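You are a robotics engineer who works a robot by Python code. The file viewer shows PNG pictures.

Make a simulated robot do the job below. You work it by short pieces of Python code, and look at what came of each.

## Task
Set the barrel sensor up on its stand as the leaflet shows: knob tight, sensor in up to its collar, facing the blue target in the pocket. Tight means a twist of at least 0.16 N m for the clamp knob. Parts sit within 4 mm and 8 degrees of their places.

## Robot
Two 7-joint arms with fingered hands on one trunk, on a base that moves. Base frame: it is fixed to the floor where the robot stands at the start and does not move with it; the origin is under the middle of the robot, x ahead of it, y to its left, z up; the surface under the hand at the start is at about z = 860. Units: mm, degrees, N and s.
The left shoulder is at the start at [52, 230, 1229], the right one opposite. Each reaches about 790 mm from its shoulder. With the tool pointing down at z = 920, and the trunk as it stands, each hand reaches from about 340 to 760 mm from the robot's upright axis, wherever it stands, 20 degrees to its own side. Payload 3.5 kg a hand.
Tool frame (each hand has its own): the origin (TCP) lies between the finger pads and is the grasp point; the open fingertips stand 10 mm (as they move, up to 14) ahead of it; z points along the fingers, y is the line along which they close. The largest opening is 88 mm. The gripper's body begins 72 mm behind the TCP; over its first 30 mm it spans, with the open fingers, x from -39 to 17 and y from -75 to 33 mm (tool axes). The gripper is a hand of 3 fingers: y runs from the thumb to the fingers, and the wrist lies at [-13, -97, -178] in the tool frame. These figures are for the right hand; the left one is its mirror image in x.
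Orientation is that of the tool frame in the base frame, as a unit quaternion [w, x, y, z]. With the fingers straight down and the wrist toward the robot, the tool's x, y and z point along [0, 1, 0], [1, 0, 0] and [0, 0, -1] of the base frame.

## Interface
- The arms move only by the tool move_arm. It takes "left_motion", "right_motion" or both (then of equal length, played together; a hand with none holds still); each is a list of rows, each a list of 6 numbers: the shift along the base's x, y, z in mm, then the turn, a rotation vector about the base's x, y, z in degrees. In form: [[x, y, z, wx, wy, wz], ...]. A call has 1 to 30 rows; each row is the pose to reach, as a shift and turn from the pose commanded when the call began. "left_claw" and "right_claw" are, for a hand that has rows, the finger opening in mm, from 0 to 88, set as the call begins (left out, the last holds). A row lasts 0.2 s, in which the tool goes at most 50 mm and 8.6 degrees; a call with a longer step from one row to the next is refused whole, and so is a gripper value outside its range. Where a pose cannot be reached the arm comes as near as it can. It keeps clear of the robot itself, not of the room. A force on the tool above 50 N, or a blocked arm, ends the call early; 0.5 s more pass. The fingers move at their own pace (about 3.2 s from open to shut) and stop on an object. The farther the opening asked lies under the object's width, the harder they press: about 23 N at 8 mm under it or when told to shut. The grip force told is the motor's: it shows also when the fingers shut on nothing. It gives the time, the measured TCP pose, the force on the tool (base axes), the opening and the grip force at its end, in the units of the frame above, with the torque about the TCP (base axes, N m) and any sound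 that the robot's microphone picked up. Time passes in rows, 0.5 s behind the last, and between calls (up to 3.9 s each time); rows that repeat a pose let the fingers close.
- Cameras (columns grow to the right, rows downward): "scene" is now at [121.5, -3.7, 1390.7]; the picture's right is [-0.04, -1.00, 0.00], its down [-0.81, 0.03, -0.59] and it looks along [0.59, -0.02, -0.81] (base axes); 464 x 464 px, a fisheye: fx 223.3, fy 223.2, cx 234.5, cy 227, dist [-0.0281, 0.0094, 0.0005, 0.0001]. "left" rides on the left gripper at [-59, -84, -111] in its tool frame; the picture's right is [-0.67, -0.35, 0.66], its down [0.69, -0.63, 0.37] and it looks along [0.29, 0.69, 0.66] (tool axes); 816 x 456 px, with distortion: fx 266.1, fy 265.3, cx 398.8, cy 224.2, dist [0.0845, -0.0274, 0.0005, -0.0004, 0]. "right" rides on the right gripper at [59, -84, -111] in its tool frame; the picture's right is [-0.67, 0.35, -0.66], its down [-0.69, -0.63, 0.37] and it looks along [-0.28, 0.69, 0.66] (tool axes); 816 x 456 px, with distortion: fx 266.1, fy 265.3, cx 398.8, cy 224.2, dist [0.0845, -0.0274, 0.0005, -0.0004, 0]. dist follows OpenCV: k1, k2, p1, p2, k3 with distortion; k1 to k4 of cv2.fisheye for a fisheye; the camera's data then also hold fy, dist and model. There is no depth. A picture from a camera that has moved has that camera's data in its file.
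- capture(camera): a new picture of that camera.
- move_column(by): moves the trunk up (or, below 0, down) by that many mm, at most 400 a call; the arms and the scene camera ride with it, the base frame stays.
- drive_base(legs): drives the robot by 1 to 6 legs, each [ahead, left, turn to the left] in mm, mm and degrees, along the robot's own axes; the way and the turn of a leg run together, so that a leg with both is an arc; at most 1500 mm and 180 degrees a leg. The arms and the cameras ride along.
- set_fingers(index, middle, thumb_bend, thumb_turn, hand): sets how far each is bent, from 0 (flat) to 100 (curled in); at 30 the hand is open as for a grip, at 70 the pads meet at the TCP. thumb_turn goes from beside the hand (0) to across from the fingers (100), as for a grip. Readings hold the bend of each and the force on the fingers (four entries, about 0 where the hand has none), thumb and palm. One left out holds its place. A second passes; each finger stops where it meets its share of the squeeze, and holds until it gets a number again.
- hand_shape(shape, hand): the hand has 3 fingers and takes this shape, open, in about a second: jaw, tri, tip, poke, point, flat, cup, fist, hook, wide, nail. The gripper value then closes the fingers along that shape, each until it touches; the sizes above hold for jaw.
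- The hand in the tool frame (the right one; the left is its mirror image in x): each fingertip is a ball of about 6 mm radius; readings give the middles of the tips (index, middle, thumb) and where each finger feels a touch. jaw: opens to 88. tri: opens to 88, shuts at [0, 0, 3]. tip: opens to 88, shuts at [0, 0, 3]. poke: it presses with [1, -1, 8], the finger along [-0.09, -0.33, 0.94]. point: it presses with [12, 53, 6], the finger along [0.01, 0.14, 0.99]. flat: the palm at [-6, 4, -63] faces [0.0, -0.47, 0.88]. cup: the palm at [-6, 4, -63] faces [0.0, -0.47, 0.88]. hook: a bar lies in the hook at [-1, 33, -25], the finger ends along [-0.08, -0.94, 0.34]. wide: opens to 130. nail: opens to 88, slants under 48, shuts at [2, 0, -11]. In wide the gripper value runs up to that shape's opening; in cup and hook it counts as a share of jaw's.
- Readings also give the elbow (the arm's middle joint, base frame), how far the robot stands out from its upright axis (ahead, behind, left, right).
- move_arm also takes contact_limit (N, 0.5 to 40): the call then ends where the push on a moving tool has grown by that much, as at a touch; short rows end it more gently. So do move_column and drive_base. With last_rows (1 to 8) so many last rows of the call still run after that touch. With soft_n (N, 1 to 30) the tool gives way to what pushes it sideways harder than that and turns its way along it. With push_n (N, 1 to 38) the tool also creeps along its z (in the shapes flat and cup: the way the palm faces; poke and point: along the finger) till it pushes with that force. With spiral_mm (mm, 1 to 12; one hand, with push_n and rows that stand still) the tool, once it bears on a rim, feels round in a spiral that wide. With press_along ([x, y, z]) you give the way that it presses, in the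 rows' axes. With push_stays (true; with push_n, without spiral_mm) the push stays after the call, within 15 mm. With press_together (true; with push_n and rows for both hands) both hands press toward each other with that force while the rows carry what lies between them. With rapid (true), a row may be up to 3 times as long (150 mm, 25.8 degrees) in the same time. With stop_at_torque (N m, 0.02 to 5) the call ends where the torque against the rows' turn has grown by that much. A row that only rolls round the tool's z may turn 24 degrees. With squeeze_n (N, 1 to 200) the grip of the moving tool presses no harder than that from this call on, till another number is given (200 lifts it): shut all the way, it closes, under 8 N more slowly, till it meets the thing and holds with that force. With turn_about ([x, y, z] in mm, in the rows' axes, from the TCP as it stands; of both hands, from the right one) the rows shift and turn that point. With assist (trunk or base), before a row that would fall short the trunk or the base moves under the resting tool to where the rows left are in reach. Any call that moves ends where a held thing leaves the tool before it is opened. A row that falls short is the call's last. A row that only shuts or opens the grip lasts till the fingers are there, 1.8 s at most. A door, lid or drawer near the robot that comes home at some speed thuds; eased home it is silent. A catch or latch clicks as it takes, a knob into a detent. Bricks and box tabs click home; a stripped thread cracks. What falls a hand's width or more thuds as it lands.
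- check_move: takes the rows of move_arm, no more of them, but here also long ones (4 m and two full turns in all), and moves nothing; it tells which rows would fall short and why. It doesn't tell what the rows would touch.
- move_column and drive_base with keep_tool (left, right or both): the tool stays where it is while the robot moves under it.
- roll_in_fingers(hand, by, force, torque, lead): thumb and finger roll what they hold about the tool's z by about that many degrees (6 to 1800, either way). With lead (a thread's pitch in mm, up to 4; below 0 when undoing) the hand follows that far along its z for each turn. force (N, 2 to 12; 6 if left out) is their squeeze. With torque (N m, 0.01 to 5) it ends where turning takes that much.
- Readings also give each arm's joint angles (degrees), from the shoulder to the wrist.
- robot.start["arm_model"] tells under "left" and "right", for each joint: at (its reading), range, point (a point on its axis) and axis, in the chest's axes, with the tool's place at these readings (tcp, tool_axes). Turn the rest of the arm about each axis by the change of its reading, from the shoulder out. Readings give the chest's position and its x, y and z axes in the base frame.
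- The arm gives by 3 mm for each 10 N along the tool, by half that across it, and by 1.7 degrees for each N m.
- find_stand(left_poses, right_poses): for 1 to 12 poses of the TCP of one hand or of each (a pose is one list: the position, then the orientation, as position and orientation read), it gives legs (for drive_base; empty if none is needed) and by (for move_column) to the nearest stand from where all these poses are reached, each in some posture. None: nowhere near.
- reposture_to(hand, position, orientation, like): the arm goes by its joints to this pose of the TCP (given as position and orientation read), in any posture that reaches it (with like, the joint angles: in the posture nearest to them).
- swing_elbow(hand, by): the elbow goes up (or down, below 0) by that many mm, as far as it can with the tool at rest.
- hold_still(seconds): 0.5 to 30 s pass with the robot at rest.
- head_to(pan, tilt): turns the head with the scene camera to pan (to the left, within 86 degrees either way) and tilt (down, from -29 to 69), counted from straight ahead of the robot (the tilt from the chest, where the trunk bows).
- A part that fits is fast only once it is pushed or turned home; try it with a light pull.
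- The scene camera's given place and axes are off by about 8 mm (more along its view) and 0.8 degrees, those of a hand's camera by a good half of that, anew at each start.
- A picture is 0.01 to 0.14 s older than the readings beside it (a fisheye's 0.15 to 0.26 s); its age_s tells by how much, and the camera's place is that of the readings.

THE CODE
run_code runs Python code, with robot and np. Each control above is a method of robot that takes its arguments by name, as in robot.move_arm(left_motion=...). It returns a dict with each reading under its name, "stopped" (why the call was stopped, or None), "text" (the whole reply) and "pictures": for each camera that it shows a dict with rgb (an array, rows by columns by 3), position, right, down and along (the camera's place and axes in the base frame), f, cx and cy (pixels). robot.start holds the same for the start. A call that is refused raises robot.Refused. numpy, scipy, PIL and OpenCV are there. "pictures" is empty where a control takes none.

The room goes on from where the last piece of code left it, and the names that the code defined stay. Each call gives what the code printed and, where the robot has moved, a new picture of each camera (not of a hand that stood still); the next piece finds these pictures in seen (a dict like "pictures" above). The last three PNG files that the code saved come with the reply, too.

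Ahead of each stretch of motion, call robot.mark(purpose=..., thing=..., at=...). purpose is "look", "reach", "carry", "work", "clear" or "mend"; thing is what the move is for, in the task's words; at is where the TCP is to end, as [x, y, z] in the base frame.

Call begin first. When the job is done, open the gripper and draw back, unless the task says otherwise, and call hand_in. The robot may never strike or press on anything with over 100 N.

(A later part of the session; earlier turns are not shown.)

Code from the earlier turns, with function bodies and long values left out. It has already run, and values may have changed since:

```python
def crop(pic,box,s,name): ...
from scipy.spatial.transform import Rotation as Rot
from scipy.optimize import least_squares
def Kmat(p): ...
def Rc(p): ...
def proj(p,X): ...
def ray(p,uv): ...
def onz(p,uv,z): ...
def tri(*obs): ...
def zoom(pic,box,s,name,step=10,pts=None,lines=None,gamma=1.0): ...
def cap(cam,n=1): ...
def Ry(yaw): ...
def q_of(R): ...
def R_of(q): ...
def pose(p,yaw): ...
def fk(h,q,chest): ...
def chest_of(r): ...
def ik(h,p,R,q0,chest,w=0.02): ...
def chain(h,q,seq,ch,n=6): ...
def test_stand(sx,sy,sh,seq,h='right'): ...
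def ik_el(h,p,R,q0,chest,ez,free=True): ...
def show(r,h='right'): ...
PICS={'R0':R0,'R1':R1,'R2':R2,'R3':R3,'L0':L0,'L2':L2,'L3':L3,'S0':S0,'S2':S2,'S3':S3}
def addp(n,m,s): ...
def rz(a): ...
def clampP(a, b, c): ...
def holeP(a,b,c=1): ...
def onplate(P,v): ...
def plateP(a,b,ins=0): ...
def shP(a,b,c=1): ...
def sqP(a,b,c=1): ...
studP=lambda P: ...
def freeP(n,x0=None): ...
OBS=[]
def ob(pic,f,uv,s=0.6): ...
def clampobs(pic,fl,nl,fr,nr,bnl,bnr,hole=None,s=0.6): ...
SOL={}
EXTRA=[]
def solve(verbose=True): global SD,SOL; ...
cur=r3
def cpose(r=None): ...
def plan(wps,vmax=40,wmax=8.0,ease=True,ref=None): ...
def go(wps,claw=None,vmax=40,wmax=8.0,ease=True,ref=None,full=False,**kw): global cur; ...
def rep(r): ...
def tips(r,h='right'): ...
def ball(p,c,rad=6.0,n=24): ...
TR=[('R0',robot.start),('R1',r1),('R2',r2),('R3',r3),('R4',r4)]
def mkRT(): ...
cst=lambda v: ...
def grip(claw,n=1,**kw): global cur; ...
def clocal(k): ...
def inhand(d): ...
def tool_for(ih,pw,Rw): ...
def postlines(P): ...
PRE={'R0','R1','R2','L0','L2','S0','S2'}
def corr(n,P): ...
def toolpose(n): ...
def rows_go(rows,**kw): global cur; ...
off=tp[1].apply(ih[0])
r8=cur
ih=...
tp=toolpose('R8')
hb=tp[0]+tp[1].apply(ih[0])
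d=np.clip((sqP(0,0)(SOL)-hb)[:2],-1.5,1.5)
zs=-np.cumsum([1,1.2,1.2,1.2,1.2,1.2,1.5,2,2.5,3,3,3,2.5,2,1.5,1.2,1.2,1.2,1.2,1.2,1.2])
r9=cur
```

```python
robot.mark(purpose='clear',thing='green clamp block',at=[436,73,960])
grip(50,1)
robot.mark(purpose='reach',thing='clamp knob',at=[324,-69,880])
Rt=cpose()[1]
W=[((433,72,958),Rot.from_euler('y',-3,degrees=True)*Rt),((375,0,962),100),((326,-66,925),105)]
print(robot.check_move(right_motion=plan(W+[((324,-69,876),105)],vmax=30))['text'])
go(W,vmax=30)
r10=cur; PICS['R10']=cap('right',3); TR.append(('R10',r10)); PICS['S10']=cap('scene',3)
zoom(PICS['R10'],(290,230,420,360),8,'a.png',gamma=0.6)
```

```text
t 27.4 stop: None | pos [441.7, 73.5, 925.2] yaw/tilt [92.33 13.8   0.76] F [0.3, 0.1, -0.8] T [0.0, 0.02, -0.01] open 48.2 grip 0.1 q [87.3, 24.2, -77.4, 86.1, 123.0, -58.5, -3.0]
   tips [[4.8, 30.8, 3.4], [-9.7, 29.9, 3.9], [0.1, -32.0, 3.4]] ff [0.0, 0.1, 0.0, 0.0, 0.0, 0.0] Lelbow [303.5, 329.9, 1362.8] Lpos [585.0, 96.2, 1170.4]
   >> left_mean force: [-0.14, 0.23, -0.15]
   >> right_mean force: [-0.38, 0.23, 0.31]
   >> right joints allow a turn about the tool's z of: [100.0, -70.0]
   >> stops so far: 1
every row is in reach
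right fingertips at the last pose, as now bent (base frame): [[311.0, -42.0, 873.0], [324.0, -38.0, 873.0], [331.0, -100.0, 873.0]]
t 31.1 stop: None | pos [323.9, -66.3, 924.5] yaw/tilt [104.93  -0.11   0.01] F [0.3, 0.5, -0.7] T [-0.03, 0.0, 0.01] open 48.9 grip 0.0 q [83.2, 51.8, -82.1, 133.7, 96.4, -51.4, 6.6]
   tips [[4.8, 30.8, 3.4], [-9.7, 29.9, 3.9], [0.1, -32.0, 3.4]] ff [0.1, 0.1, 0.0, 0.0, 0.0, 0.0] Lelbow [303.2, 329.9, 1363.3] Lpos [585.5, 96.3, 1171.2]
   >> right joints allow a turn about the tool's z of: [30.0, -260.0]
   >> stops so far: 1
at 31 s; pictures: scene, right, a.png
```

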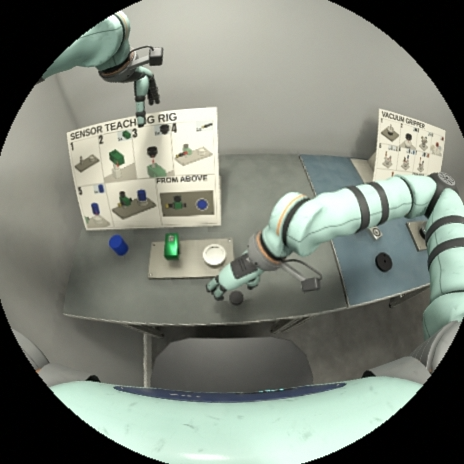

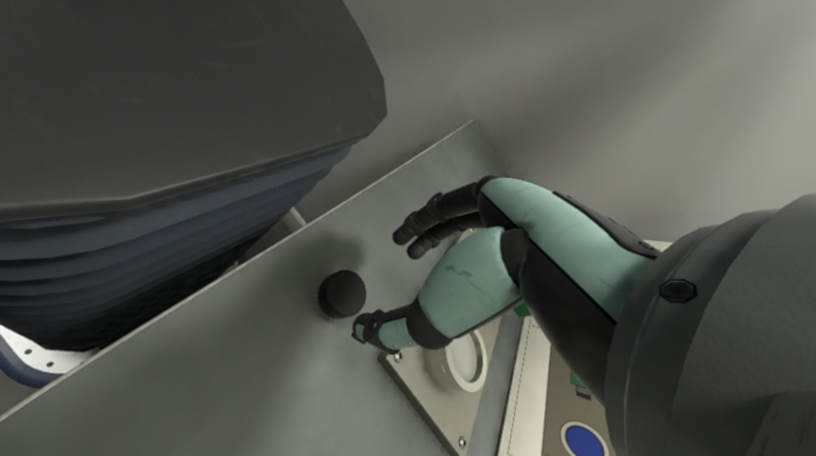

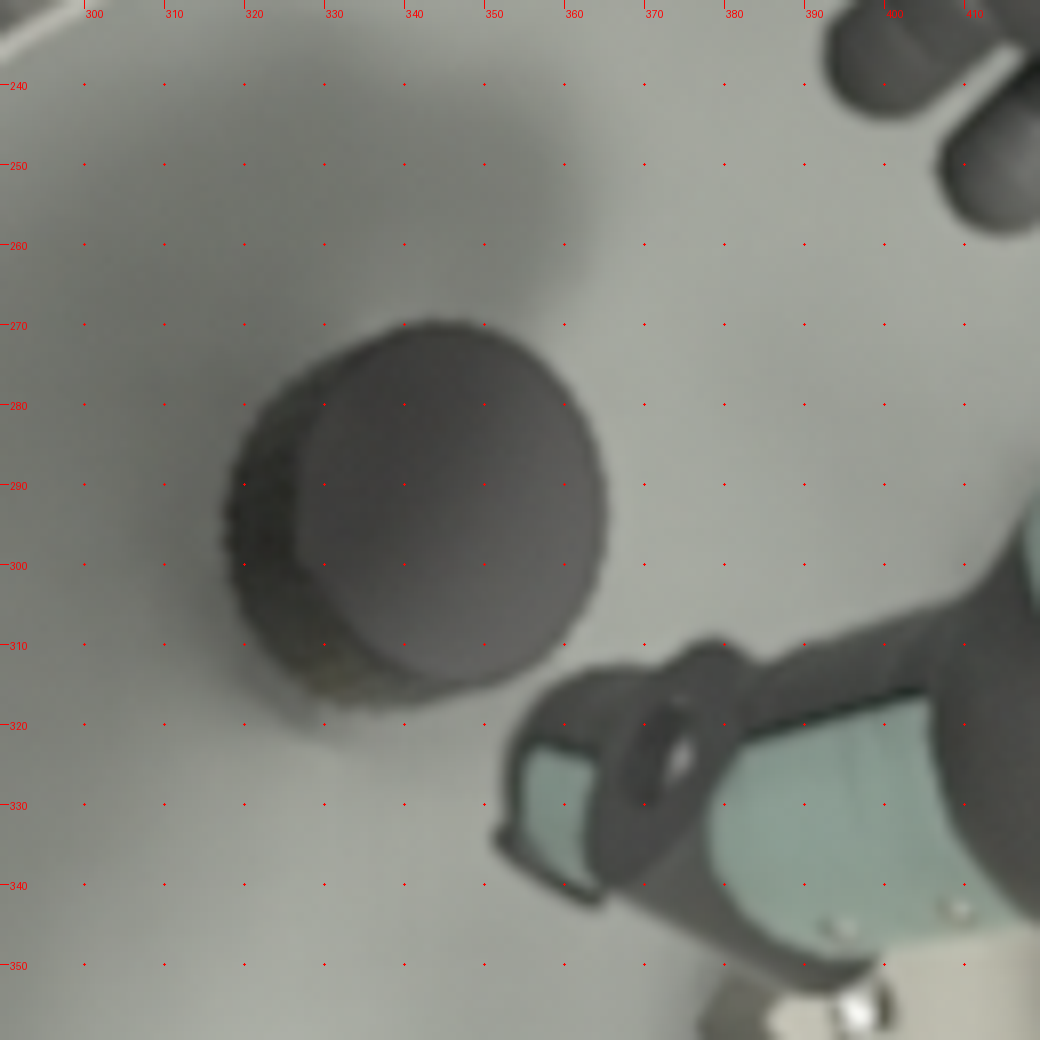

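```python
zoom(PICS['R10'],(365,320,505,456),8,'a.png',gamma=0.8)
zoom(PICS['R0'],(0,315,70,390),12,'b.png',gamma=0.7)
zoom(PICS['R6'],(170,305,295,425),8,'c.png',gamma=1.2)
```

```text
at 31 s; pictures: a.png, b.png, c.png
```

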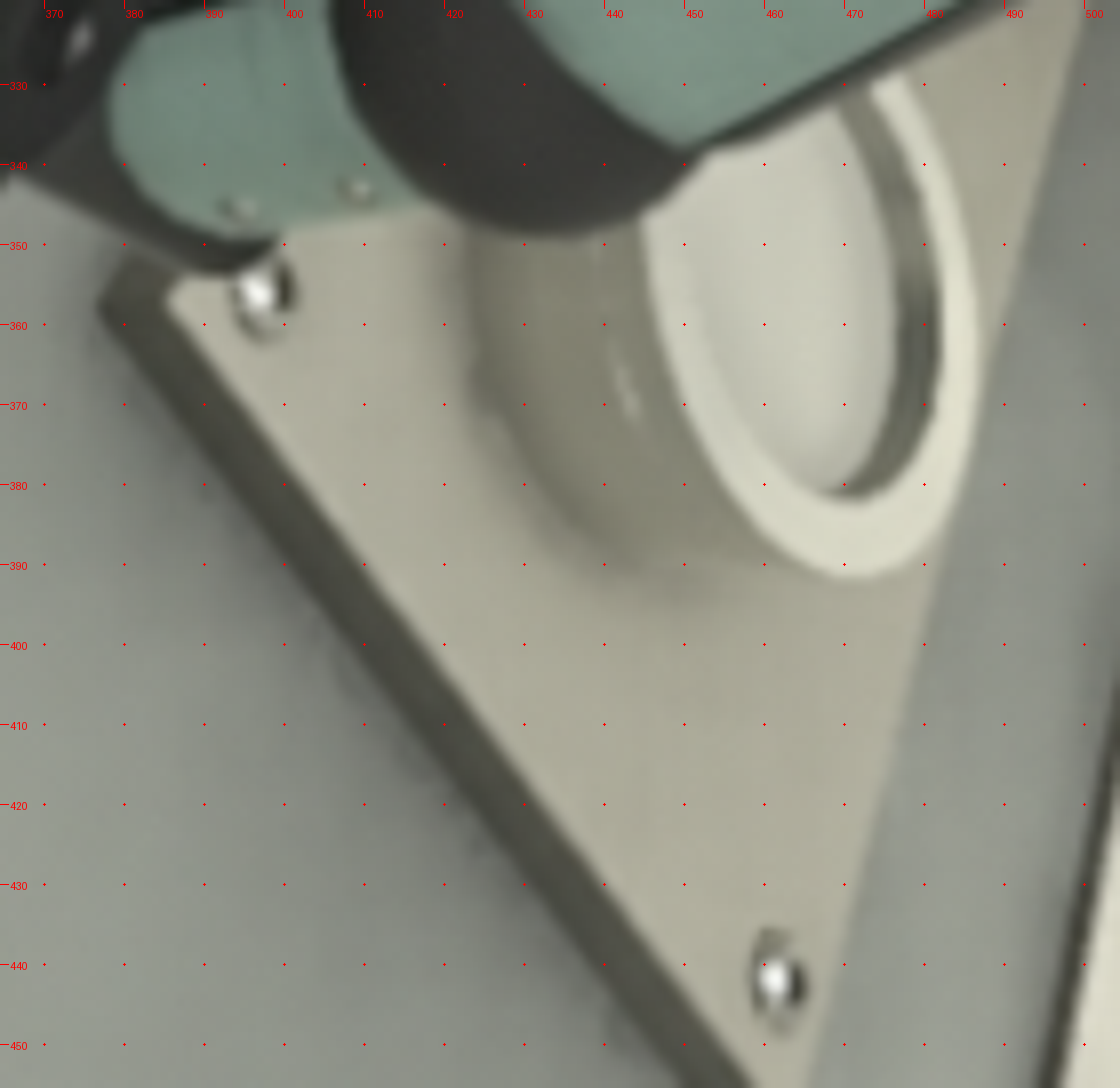

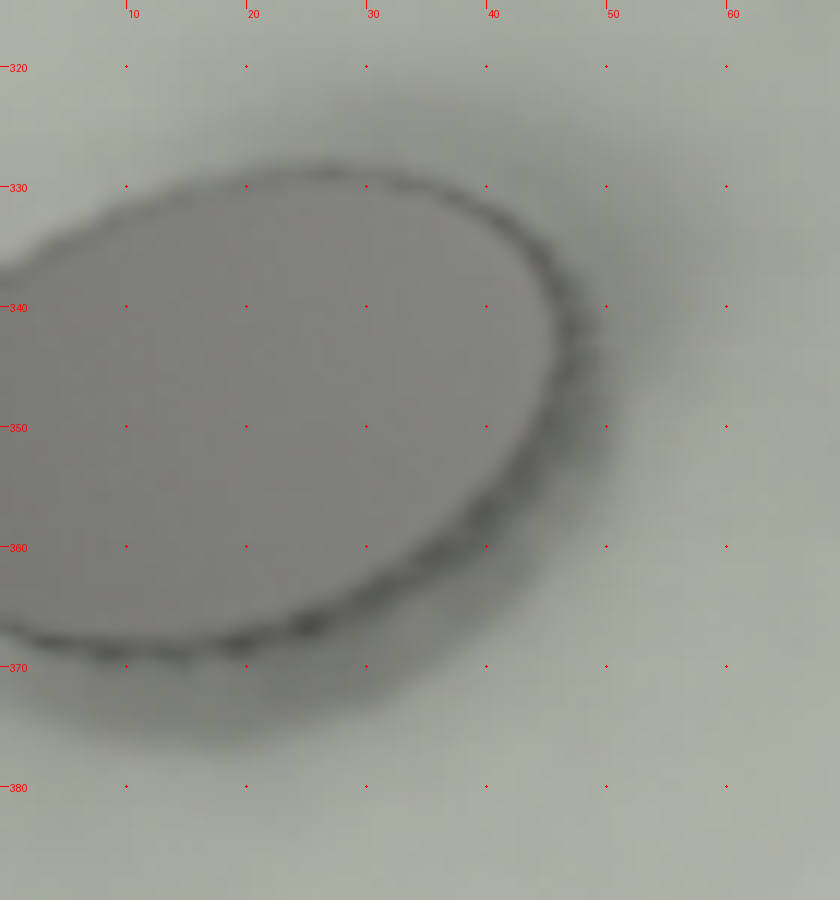

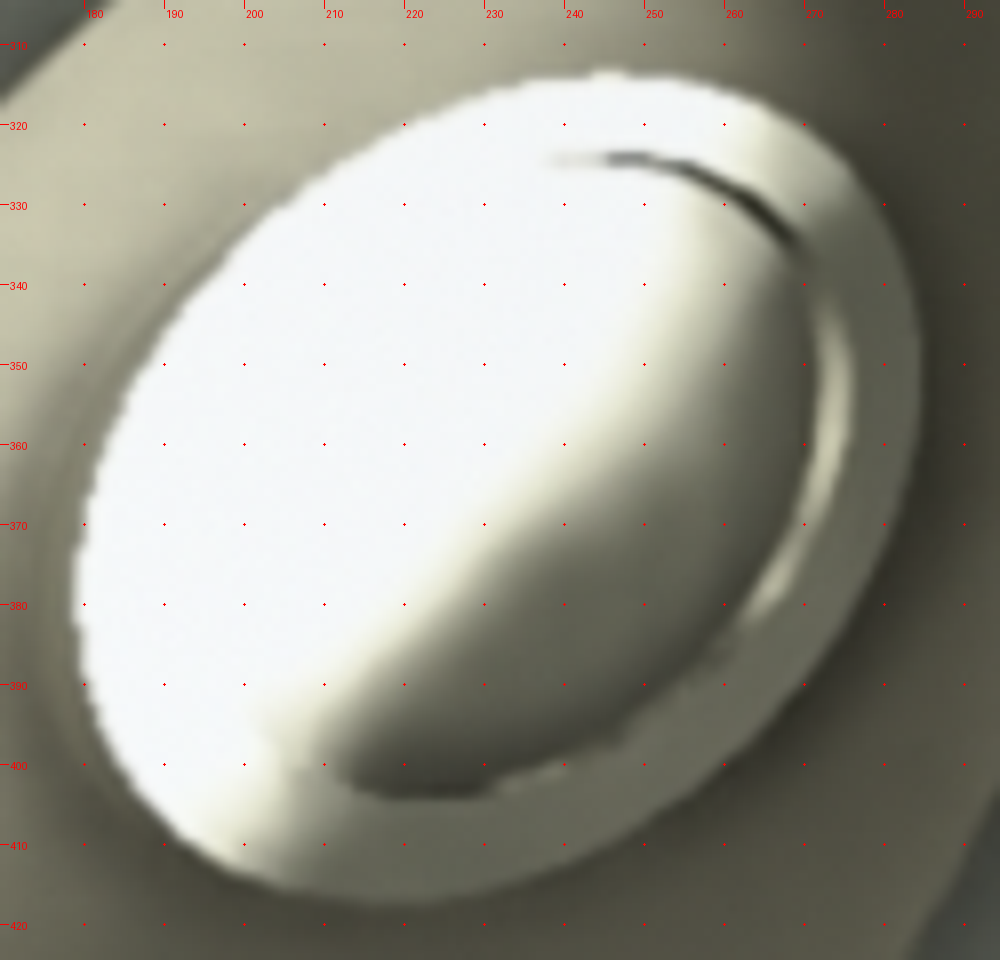

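```python
mkRT()
def circ(pic,cf,rf,uvs,s=0.5):
    V=np.array([Rc(PICS[pic]).T@ray(PICS[pic],uv) for uv in uvs])
    def g(P):
        p=corr(pic,P); v=V@Rc(p).T; c=cf(P); X=p['position']+v*((c[2]-p['position'][2])/v[:,2:3])
        return (np.linalg.norm(X[:,:2]-c[:2],axis=1)-rf(P))/s
    EXTRA.append(g)
addp('kdim',[15,12],[3,5]); addp('pkdim',[24,19,5],[4,4,4])
OBS[:]=[o for o in OBS if not(o[0]=='R0' and tuple(o[2])==(20,348.5))]
kt=lambda P:P['knob_top']; pt=lambda P:P['pocket_top']
circ('R10',kt,lambda P:P['kdim'][0],[(345,269.5),(353,271.7),(360,278),(364,285.5),(365.5,294),(364,303),(360,310),(354,314.3),(340,313),(333,308),(327.5,300),(326.3,290),(329,280)])
circ('R10',lambda P:P['knob_top']-[0,0,P['kdim'][1]],lambda P:P['kdim'][0],[(317.4,295),(318.5,287),(322,280.5),(318.7,304),(322.5,311),(329,316.5),(336,318.3)])
circ('R0',kt,lambda P:P['kdim'][0],[(0,337.3),(10,331.7),(20,328.7),(30,328.5),(40,331.7),(46.5,341),(44.5,351),(39.5,357),(30,363.6),(20,367.4),(10,368.5),(0,366.8)])
circ('R6',pt,lambda P:P['pkdim'][0],[(246,313.6),(260,316),(275,325),(284.5,350),(280,372),(270,389.5),(250,407),(220,417.7),(200,413.5),(185,401),(178.7,380),(182.5,360),(194,340),(220,320)])
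circ('R6',pt,lambda P:P['pkdim'][1],[(246,323.4),(260,326.7),(270,335),(276,355),(273.3,369),(267,380.5),(248,397),(225,404.5),(214,403)])
circ('R10',pt,lambda P:P['pkdim'][0],[(445,350),(446.5,360),(449.5,370),(455,380),(462,388),(471,391.5),(480,388),(485,378),(486.8,362),(485.2,350),(482,340),(477,330)],.6)
circ('R10',pt,lambda P:P['pkdim'][1],[(473.5,331),(478.3,340),(481.3,350),(482.3,362),(481,372),(477.5,379),(471,382.3)],.6)
circ('R10',lambda P:P['pocket_top']-[0,0,P['pkdim'][2]],lambda P:P['pkdim'][1],[(469,334),(472,340),(475.3,350),(476.6,362),(475.6,371),(473,377.5)],.6)
ob('R10',plateP(-1,-1),(384.7,357),.7); ob('R10',lambda P:plateP(-1,-1)(P)-[0,0,P['pdim'][2]],(376.3,358),.7); ob('R10',plateP(-1,-1,1),(397.5,356.2),.7); ob('R10',plateP(1,-1,1),(461.7,442),.7)
ob('RT',cst(r10['right_fingertips'][0]),(401.2,235.8),1.); ob('RT',cst(r10['right_fingertips'][1]),(415.3,250.5),1.)
ob('R9',sqP(-1,-1),(388.6,277),.7); ob('R9',sqP(-1,1),(396.5,261.3),.7); ob('R9',sqP(1,-1),(406,290),.7); ob('R9',studP,(407.2,269.8),.7); ob('R9',plateP(-1,1,1),(331,205.3),.7)
solve()
```

```text
cost 74.80358315401217 438
camR [-0.55 -1.51 -5.46 -0.13  0.29 -0.06] +- [0.54 0.6  0.72 0.14 0.13 0.11]
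camL [-0.22  0.62 -1.29  0.37  0.53  0.3 ] +- [1.41 1.26 1.23 0.16 0.2  0.14]
camS [-1.27 -3.16  2.63  0.13  0.23 -0.36] +- [2.92 3.38 2.19 0.34 0.31 0.21]
tz [862.03] +- [1.09]
clamp [ 732.67 -253.74  -85.5 ] +- [0.73 0.63 0.22]
cdim [ 55.1   29.26  26.69  14.3   14.28 -13.08] +- [0.27 0.26 0.38 0.18 0.17 0.46]
plate [424.24  37.21   2.14] +- [0.54 0.69 0.12]
pdim [ 98.64 207.54  10.43   7.49] +- [0.47 0.76 0.8  0.18]
post [22.2  35.31] +- [0.24 0.3 ]
podim [23.31 28.67 12.96 56.88 63.92] +- [0.24 0.57 0.24 0.73 0.73]
leaf_bot_right [520.23 -35.21 866.71] +- [0.74 0.69 1.87]
leaf_top_right [ 669.68  -31.94 1125.53] +- [1.53 0.71 1.1 ]
leaf_top_left [ 661.25  380.15 1126.38] +- [2.41 2.81 1.61]
leaf_bot_left [514.32 380.19 867.42] +- [1.58 3.12 3.74]
pocket_top [420.96 -22.77 896.97] +- [0.56 0.59 1.06]
knob_top [323.15 -69.61 882.45] +- [0.48 0.69 1.31]
base [-1.11  0.82 -0.01] +- [0.72 0.95 0.08]
kdim [14.94 12.05] +- [0.13 0.66]
pkdim [25.91 20.45  5.69] +- [0.16 0.18 0.26]
R0 rms 0.44 max 1.74 [-0.03  0.08 -0.14 -0.03  0.03 -0.  ]
R1 rms 0.26 max 0.62 [ 0.09  0.42  0.03 -0.12  0.03 -0.04]
R2 rms 0.22 max 0.46 [ 0.13 -0.51  0.12  0.15  0.04  0.03]
R3 rms 0.31 max 0.75 [ 0.15  0.    0.12 -0.01  0.04 -0.  ]
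L0 rms 0.29 max 0.87 [-0.22  0.38 -0.35  0.06  0.09 -0.  ]
L3 rms 0.44 max 1.4 [ 0.25 -0.47  0.36 -0.02 -0.04  0.01]
S0 rms 0.38 max 1.28 [ 0.06 -0.11  0.1   0.03  0.04 -0.03]
R4 rms 0.55 max 1.83 [-0.06  0.38 -0.48 -0.05 -0.02  0.02]
L4 rms 0.43 max 1.09 [-0.04  0.1  -0.04 -0.    0.    0.03]
RT rms 1.56 max 4.18 [-0.09 -0.18  0.16  0.01 -0.01  0.  ]
R6 rms 0.37 max 0.62 [-0.02  0.21 -0.02 -0.04 -0.02 -0.04]
S6 rms 0.33 max 0.69 [-0.08  0.07 -0.08 -0.02 -0.03  0.02]
R7 rms 0.52 max 1.05 [-0.4   0.12 -0.27 -0.02 -0.07  0.02]
R8 rms 0.4 max 0.64 [ 0.38 -0.08  0.24 -0.    0.07 -0.  ]
R9 rms 0.57 max 0.93 [-0.02  0.41 -0.39 -0.03 -0.02 -0.01]
R10 rms 0.43 max 0.81 [ 0.13 -0.4  -0.01  0.09  0.02 -0.  ]
at 31 s; pictures: none, as the robot has not moved
```

```python
g=SOL['knob_top']+Ry(105).apply([1.7,0,0]); g[2]=879.0
tp=toolpose('R10'); print(tp[0],cpose()[0],g)
ref=((tp[0]+cpose()[0])/2,cpose()[1])
robot.mark(purpose='reach',thing='clamp knob',at=[float(v) for v in g])
go([(g,105)],vmax=16,ref=ref)
grip(17,2)
r11=cur; PICS['R11']=cap('right',3); TR.append(('R11',r11))
zoom(PICS['R11'],(325,220,445,340),9,'a.png',gamma=0.5)
```

```text
[324.8  -65.76 925.11] [323.9 -66.3 924.5] [321.51 -70.05 879.  ]
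t 32.3 stop: None | pos [323.0, -69.2, 879.3] yaw/tilt [104.93  -0.1    0.13] F [-0.1, 0.0, -1.0] T [-0.01, 0.0, -0.03] open 48.9 grip 0.1 q [76.7, 50.0, -85.1, 131.4, 88.3, -49.8, 4.8]
   tips [[4.8, 30.8, 3.4], [-9.7, 29.9, 3.9], [0.1, -32.0, 3.4]] ff [0.0, 0.0, 0.1, 0.0, 0.0, 0.0] Lelbow [303.2, 329.9, 1363.3] Lpos [585.5, 96.2, 1171.3]
   >> right joints allow a turn about the tool's z of: [50.0, -250.0]
   >> stops so far: 1
t 33.8 stop: None | pos [323.0, -69.2, 879.4] yaw/tilt [104.82  -0.1    0.13] F [1.2, -0.2, -0.3] T [0.01, 0.0, 0.0] open 21.1 grip 15.8 q [76.7, 50.0, -85.1, 131.4, 88.3, -49.8, 4.8]
   tips [[4.5, 17.9, 3.7], [-10.2, 15.7, 2.2], [-0.1, -17.9, 2.1]] ff [13.1, 5.2, 0.1, 0.0, 18.5, 0.1] Lelbow [303.2, 329.9, 1363.3] Lpos [585.5, 96.3, 1171.2]
   >> left_mean force: [-0.16, -0.06, -0.05]
   >> right_mean force: [0.0, 0.2, 0.04]
   >> right_touch: [[3.8, 15.4, 3.2], [-8.2, 12.2, 2.4], [0.0, -15.1, 2.2]]
   >> right joints allow a turn about the tool's z of: [50.0, -250.0]
   >> stops so far: 1
at 34 s; pictures: scene, right, a.png
```

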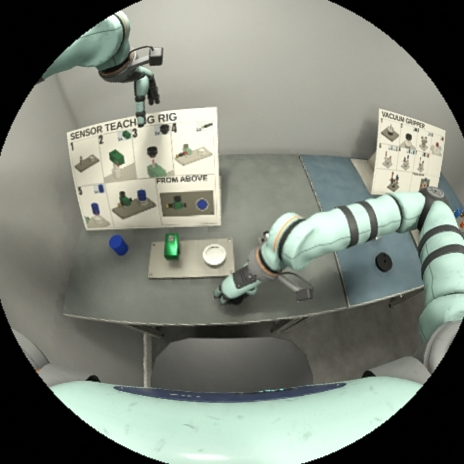

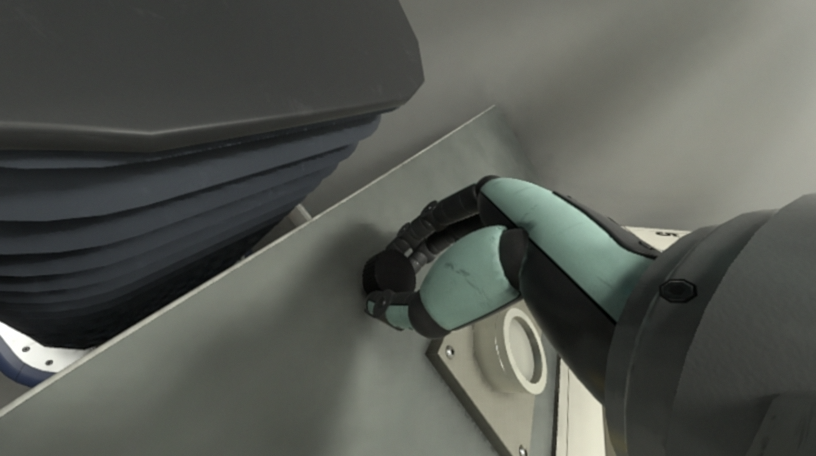

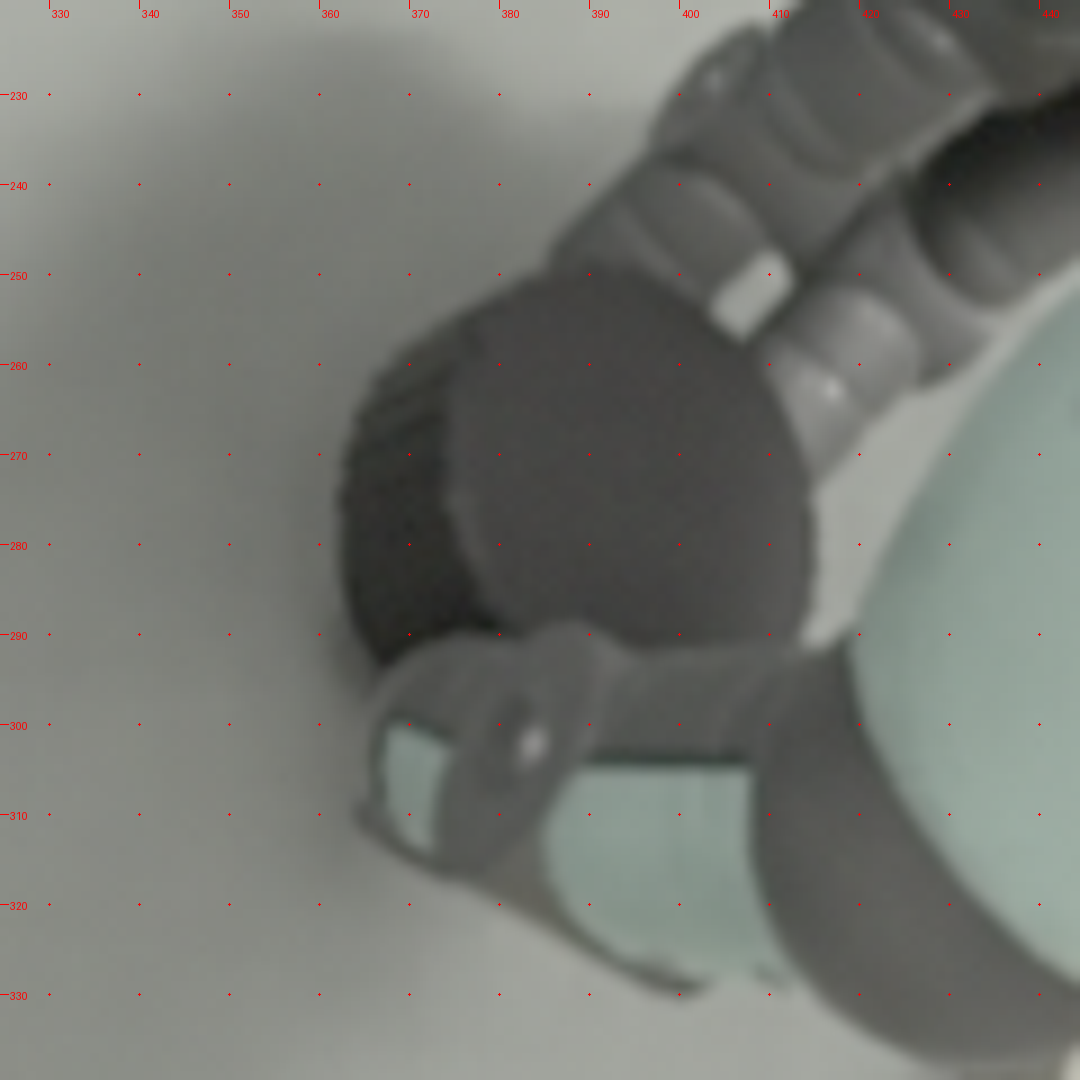

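```python
ST=studP(SOL); print(ST)
robot.mark(purpose='carry',thing='clamp knob',at=[float(ST[0]),float(ST[1]),953])
W=[((330,-62,920),105),((400,20,970),112),((ST[0],ST[1],963),115)]
print(robot.check_move(right_motion=plan(W,vmax=28))['text'])
go(W,vmax=28,claw=12)
r12=cur; PICS['R12']=cap('right',4); TR.append(('R12',r12)); PICS['S12']=cap('scene',3)
zoom(PICS['R12'],(325,220,445,340),9,'a.png',gamma=0.5)
zoom(PICS['R12'],(270,200,450,380),6,'b.png',gamma=0.7)
zoom(PICS['S12'],(140,200,210,270),12,'c.png',gamma=0.7)
```

```text
[445.1   73.33 936.37]
every row is in reach
right fingertips at the last pose, as now bent (base frame): [[432.0, 86.0, 960.0], [447.0, 91.0, 960.0], [452.0, 56.0, 961.0]]
t 37.8 stop: None | pos [444.6, 72.5, 964.8] yaw/tilt [115.41   0.28  -0.3 ] F [-0.1, -0.8, -0.4] T [0.02, 0.0, 0.01] open 20.6 grip 22.6 q [92.5, 23.3, -74.4, 85.5, 129.8, -68.9, -23.1]
   tips [[3.9, 16.5, 2.9], [-9.1, 15.8, 1.9], [-0.7, -18.4, 2.3]] ff [15.3, 9.1, 0.1, 0.0, 22.0, 0.0] Lelbow [303.5, 328.1, 1364.7] Lpos [586.2, 97.0, 1169.8]
   >> right_touch: [[2.4, 14.7, 3.9], [-6.6, 14.0, 2.8], [-0.8, -15.5, 2.2]]
   >> right joints allow a turn about the tool's z of: [120.0, -40.0]
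   >> stops so far: 1
at 38 s; pictures: scene, right, a.png, b.png, c.png
```

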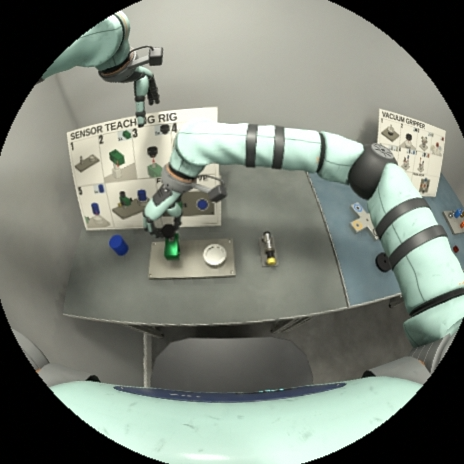

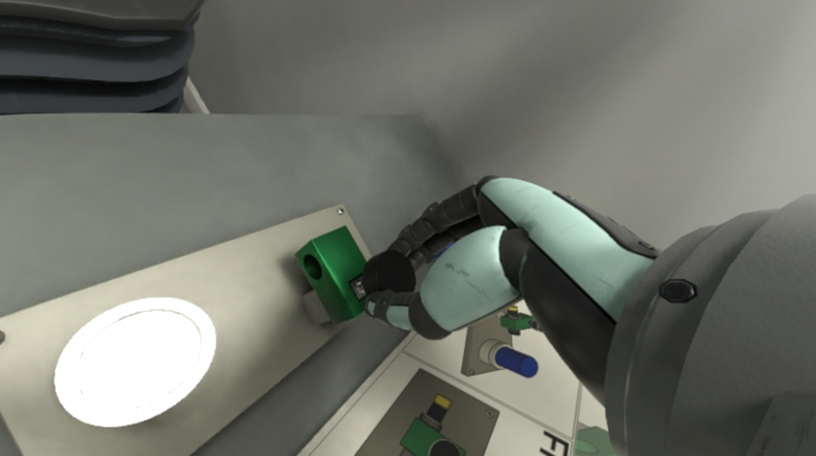

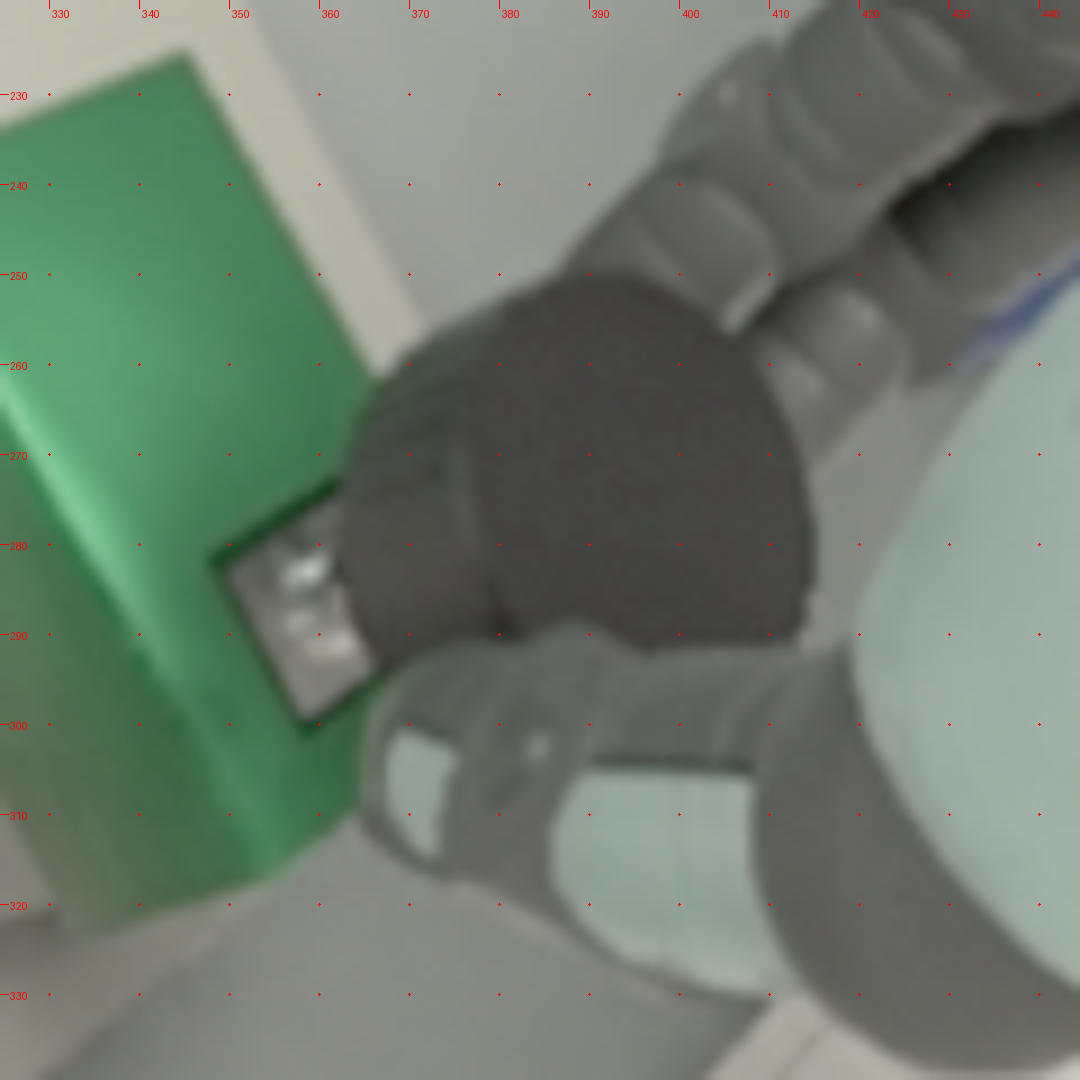

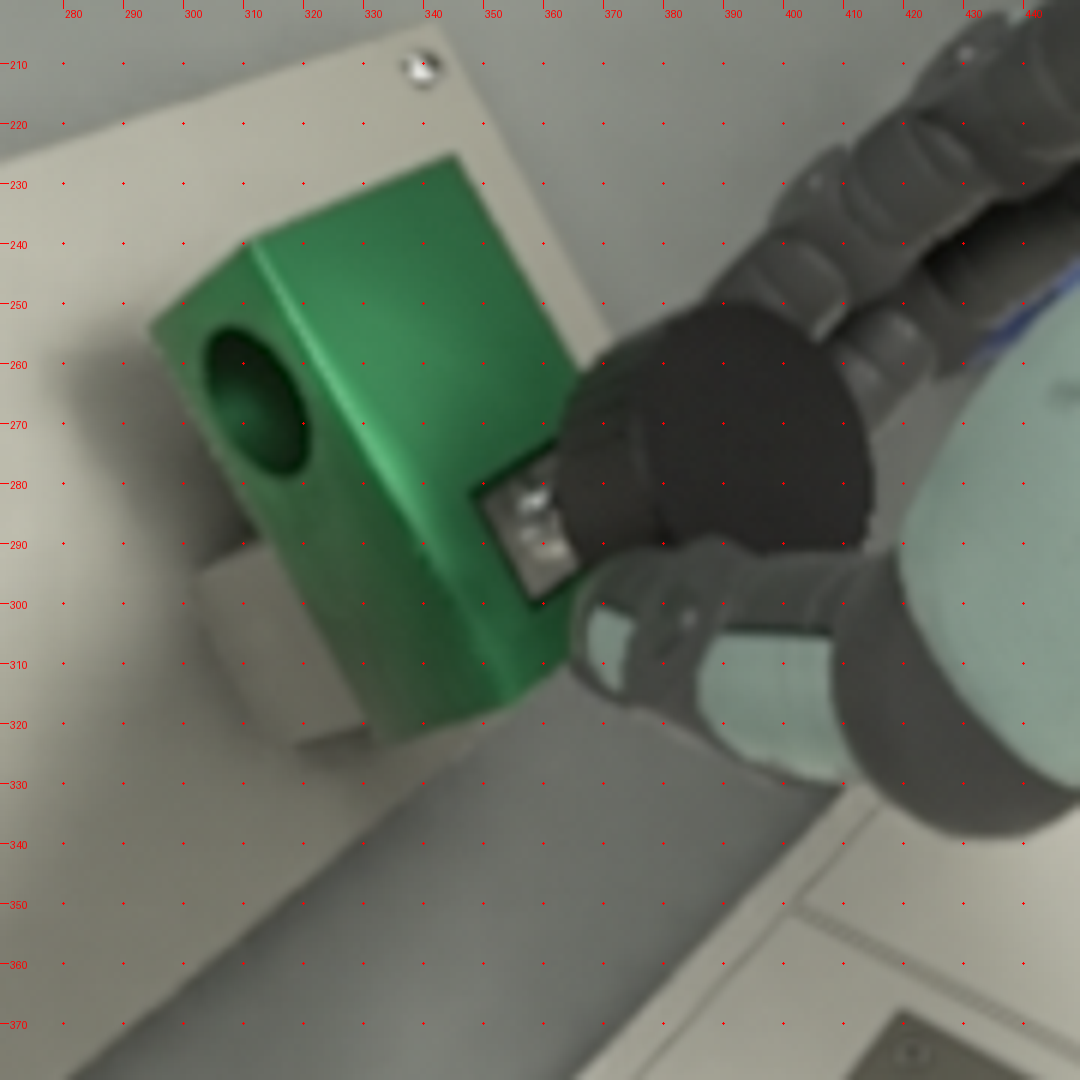

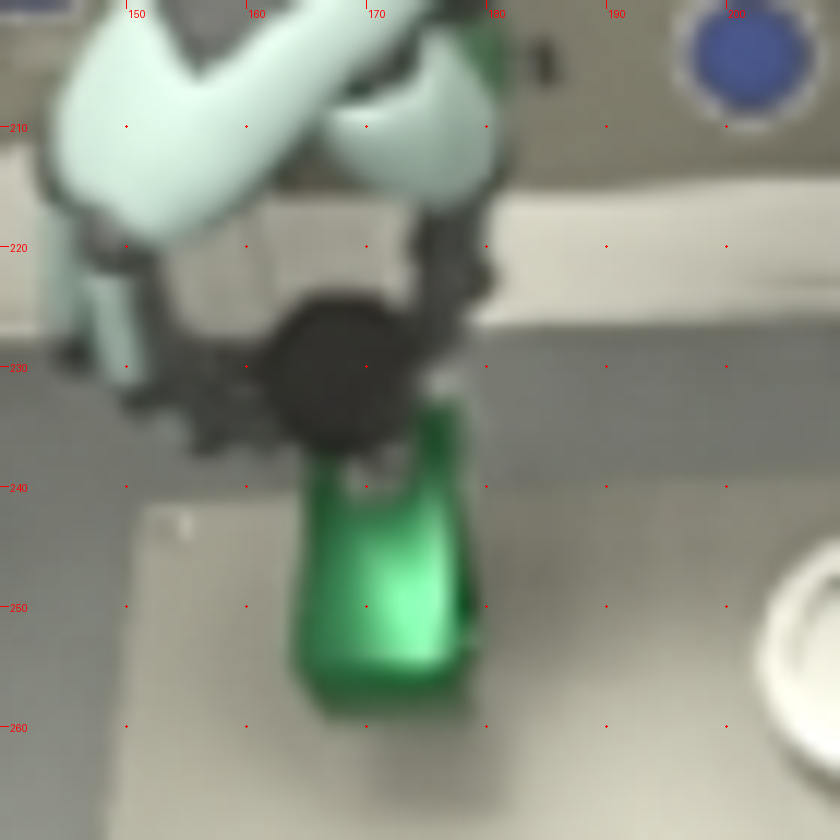

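```python
mkRT()
addp('cm',[0,0,0,0,0,0],[.4,.4,.2,1,1,2])
def cmP(a,b,c,kind='box'):
    def f(P):
        L,Wd,H,h,ho,bo=P['cdim']
        v={'box':[a*L/2-ho,b*Wd/2,c*H],'hole':[a*h/2,b*h/2,c*H],'bore':[bo-ho,b*Wd/2,H/2]}[kind]
        v=Rot.from_rotvec(np.radians(P['cm'][3:])).apply(v)+P['cm'][:3]
        return onplate(P,v+[P['post'][0],P['post'][1],P['podim'][1]])
    return f
for f,uv in [(cmP(-1,1,1),(345.2,224.6)),(cmP(-1,-1,1),(311,239.4)),(cmP(-1,-1,0),(294,254)),(cmP(1,-1,1),(354.3,317.7)),(cmP(1,-1,0),(333,324.3)),(cmP(-1,-1,1,'hole'),(347.3,281.6)),(cmP(1,-1,1,'hole'),(358.3,301.7)),(cmP(0,-1,0,'bore'),(312.2,266.2)),(sqP(-1,-1),(349.6,282.7)),(sqP(1,-1),(358.8,299.8)),(plateP(-1,1,1),(339.8,211)),(shP(1,-1,0),(317.5,324.3))]: ob('R12',f,uv,.7)
solve(False); print(SOL['cm'],studP(SOL),SOL['cdim'],SOL['podim'])
def knobfit(top,bot,prior=None):
    p=corr('RT',SOL); rad,hh=SOL['kdim']
    def f(x):
        n=Rot.from_rotvec(np.radians([x[3],x[4],0])).apply([0,0,1]); o=[]
        for uvs,c in ((top,x[:3]),(bot,x[:3]+hh*n)):
            for uv in uvs:
                v=ray(p,uv); X=p['position']+v*((c-p['position'])@n)/(v@n); o.append((np.linalg.norm(X-c)-rad)/0.3)
        mid=x[:3]+6*n
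        return np.r_[o,(mid[1]+0.3)/0.4]
    s=least_squares(f,[0,0,-3,0,0]); n=Rot.from_rotvec(np.radians([s.x[3],s.x[4],0])).apply([0,0,1])
    print('top',s.x,'sd',np.sqrt(np.diag(np.linalg.inv(s.jac.T@s.jac))),'hub bottom',s.x[:3]+20.3*n); return s.x,n
knobfit([(390,248.7),(397,250),(403.5,254),(409.5,261),(414.3,272),(415.2,281),(413.8,290),(376.5,258),(374,266),(374.3,276),(378,287)],[(370,258),(365,264),(362.3,272),(362,282),(364.5,290)])
kx,kn=knobfit([(391,249.7),(398,251),(404.5,255.5),(409.5,261.5),(414.3,272),(415.2,281),(413.5,290),(376,266),(376,275),(379.3,286)],[(370,258.3),(365,264),(362.5,272),(361.8,282),(364,290),(366.5,294)])
tp=toolpose('R12'); print(tp[0],'hub',tp[0]+tp[1].apply(kx[:3]+20.3*kn),'axis',tp[1].apply(kn))
a=dict(PICS['R12']); a['rgb']=np.clip((a['rgb']-8)*7,0,255); zoom(a,(350,235,430,305),13,'a.png')
a=dict(PICS['R11']); a['rgb']=np.clip((a['rgb']-3)*7,0,255); zoom(a,(350,235,430,305),13,'b.png')
```

```text
[ 0.11 -0.05  0.02 -0.34 -0.86  0.41] [445.08  73.43 936.45] [ 55.16  29.3   26.82  14.29  14.21 -13.16] [23.32 28.57 12.91 56.58 63.69]
top [ 0.07 -0.45 -2.73 -1.35 -1.99] sd [0.24 0.33 0.42 0.98 0.9 ] hub bottom [-0.64  0.03 17.55]
top [-0.42 -0.84 -3.09 -0.43  1.52] sd [0.26 0.33 0.42 1.02 0.99] hub bottom [ 0.12 -0.69 17.21]
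[445.08  71.96 963.47] hub [445.15  71.2  946.26] axis [-0.03 -0.01 -1.  ]
at 38 s; pictures: a.png, b.png
```

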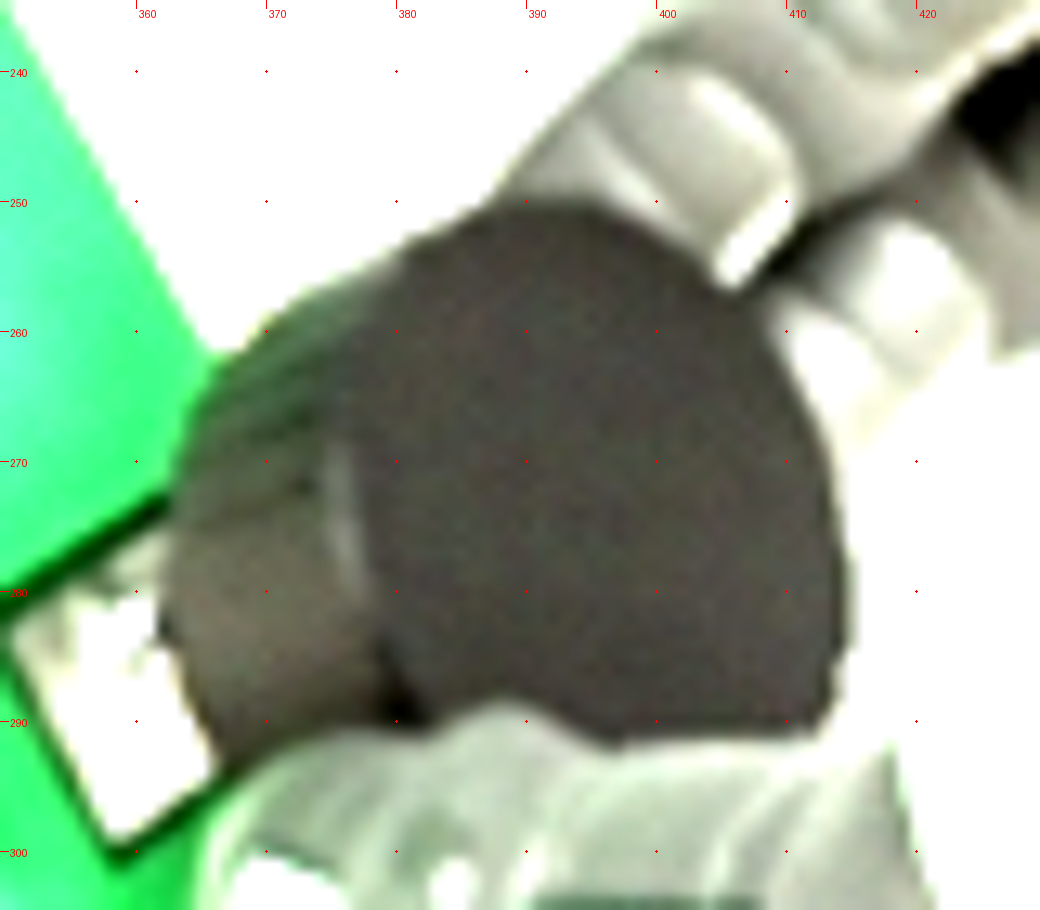

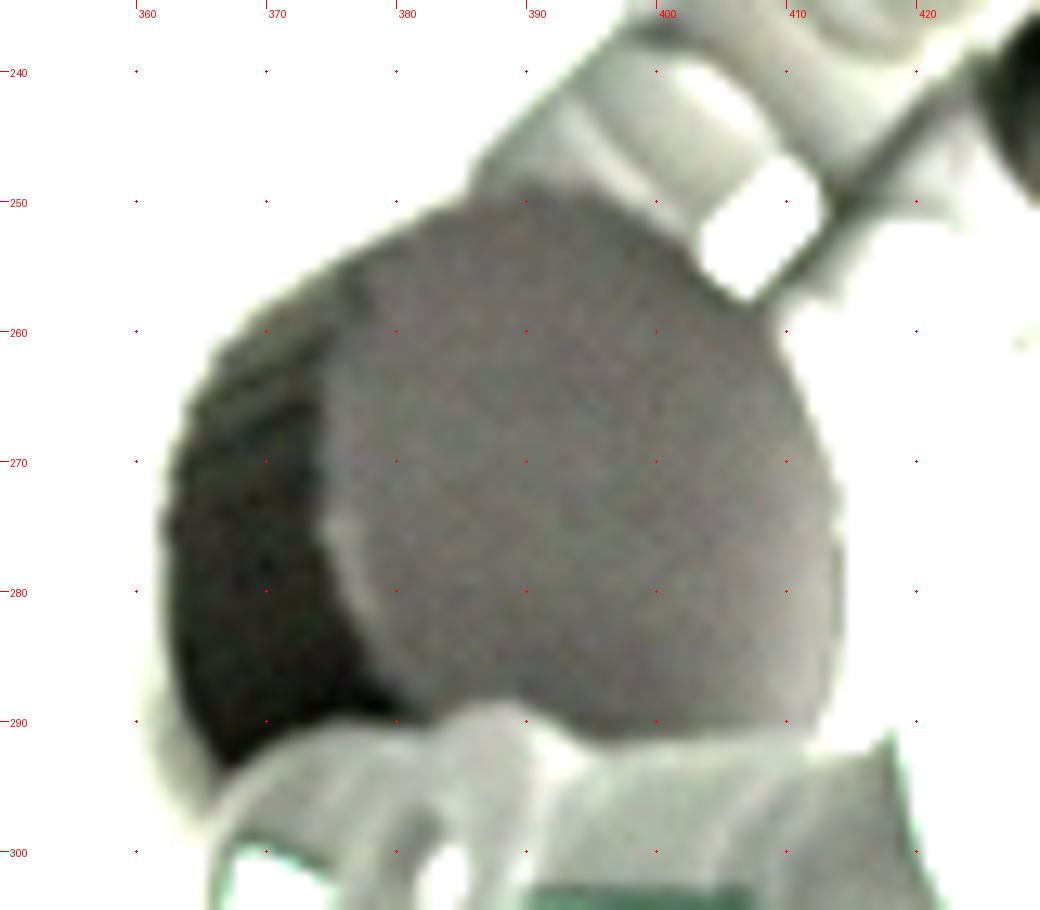

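```python
zs=-np.cumsum([2,3,2.5,1.5]+[1]*10)
rows_go([[-0.3,2.0,z,0,0,0] for z in zs],contact_limit=3.0)
r13=cur; PICS['R13']=cap('right',4); TR.append(('R13',r13))
zoom(PICS['R13'],(280,200,450,350),7,'a.png',gamma=0.55)
print(robot.check_move(right_motion=[[0,0,0,0,0,-10*i] for i in range(1,16)])['text'])
```

```text
t 39.6 stop: stopped in row 6 (right hand): the force on the tool changed by as much as was asked; the commanded pose now lies on the row's line, as far along as the tool got | pos [443.1, 74.0, 953.6] yaw/tilt [115.41   0.31  -0.19] F [-1.7, -0.9, 1.3] T [0.04, 0.07, 0.03] open 19.7 grip 21.4 q [92.2, 22.8, -75.8, 85.0, 129.5, -67.3, -24.4]
   tips [[7.2, 16.1, 2.6], [-10.4, 15.5, 2.7], [-3.1, -17.6, 2.2]] ff [14.7, 6.6, 0.0, 0.0, 20.7, 0.1] Lelbow [303.5, 330.0, 1365.1] Lpos [586.0, 96.8, 1169.8]
   >> right_touch: [[5.5, 13.5, 2.8], [-8.1, 11.5, 2.9], [-1.6, -15.5, 2.1]]
   >> right joints allow a turn about the tool's z of: [120.0, -40.0]
   >> stops so far: 1
   >> stopped in row 6 (right hand): the force on the tool changed by as much as was asked; the commanded pose now lies on the row's line, as far along as the tool got
right hand would fall short: row 15 (row 15: the arm would meet the robot's body; short by 0.0 mm and 4.0 degrees; another posture of the arm reaches the last pose; with assist the robot looks for a place from which the rows are in reach)
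right fingertips at the last pose, as now bent (base frame): [[461.0, 71.0, 951.0], [452.0, 57.0, 951.0], [428.0, 82.0, 952.0]]
at 40 s; pictures: scene, right, a.png
```

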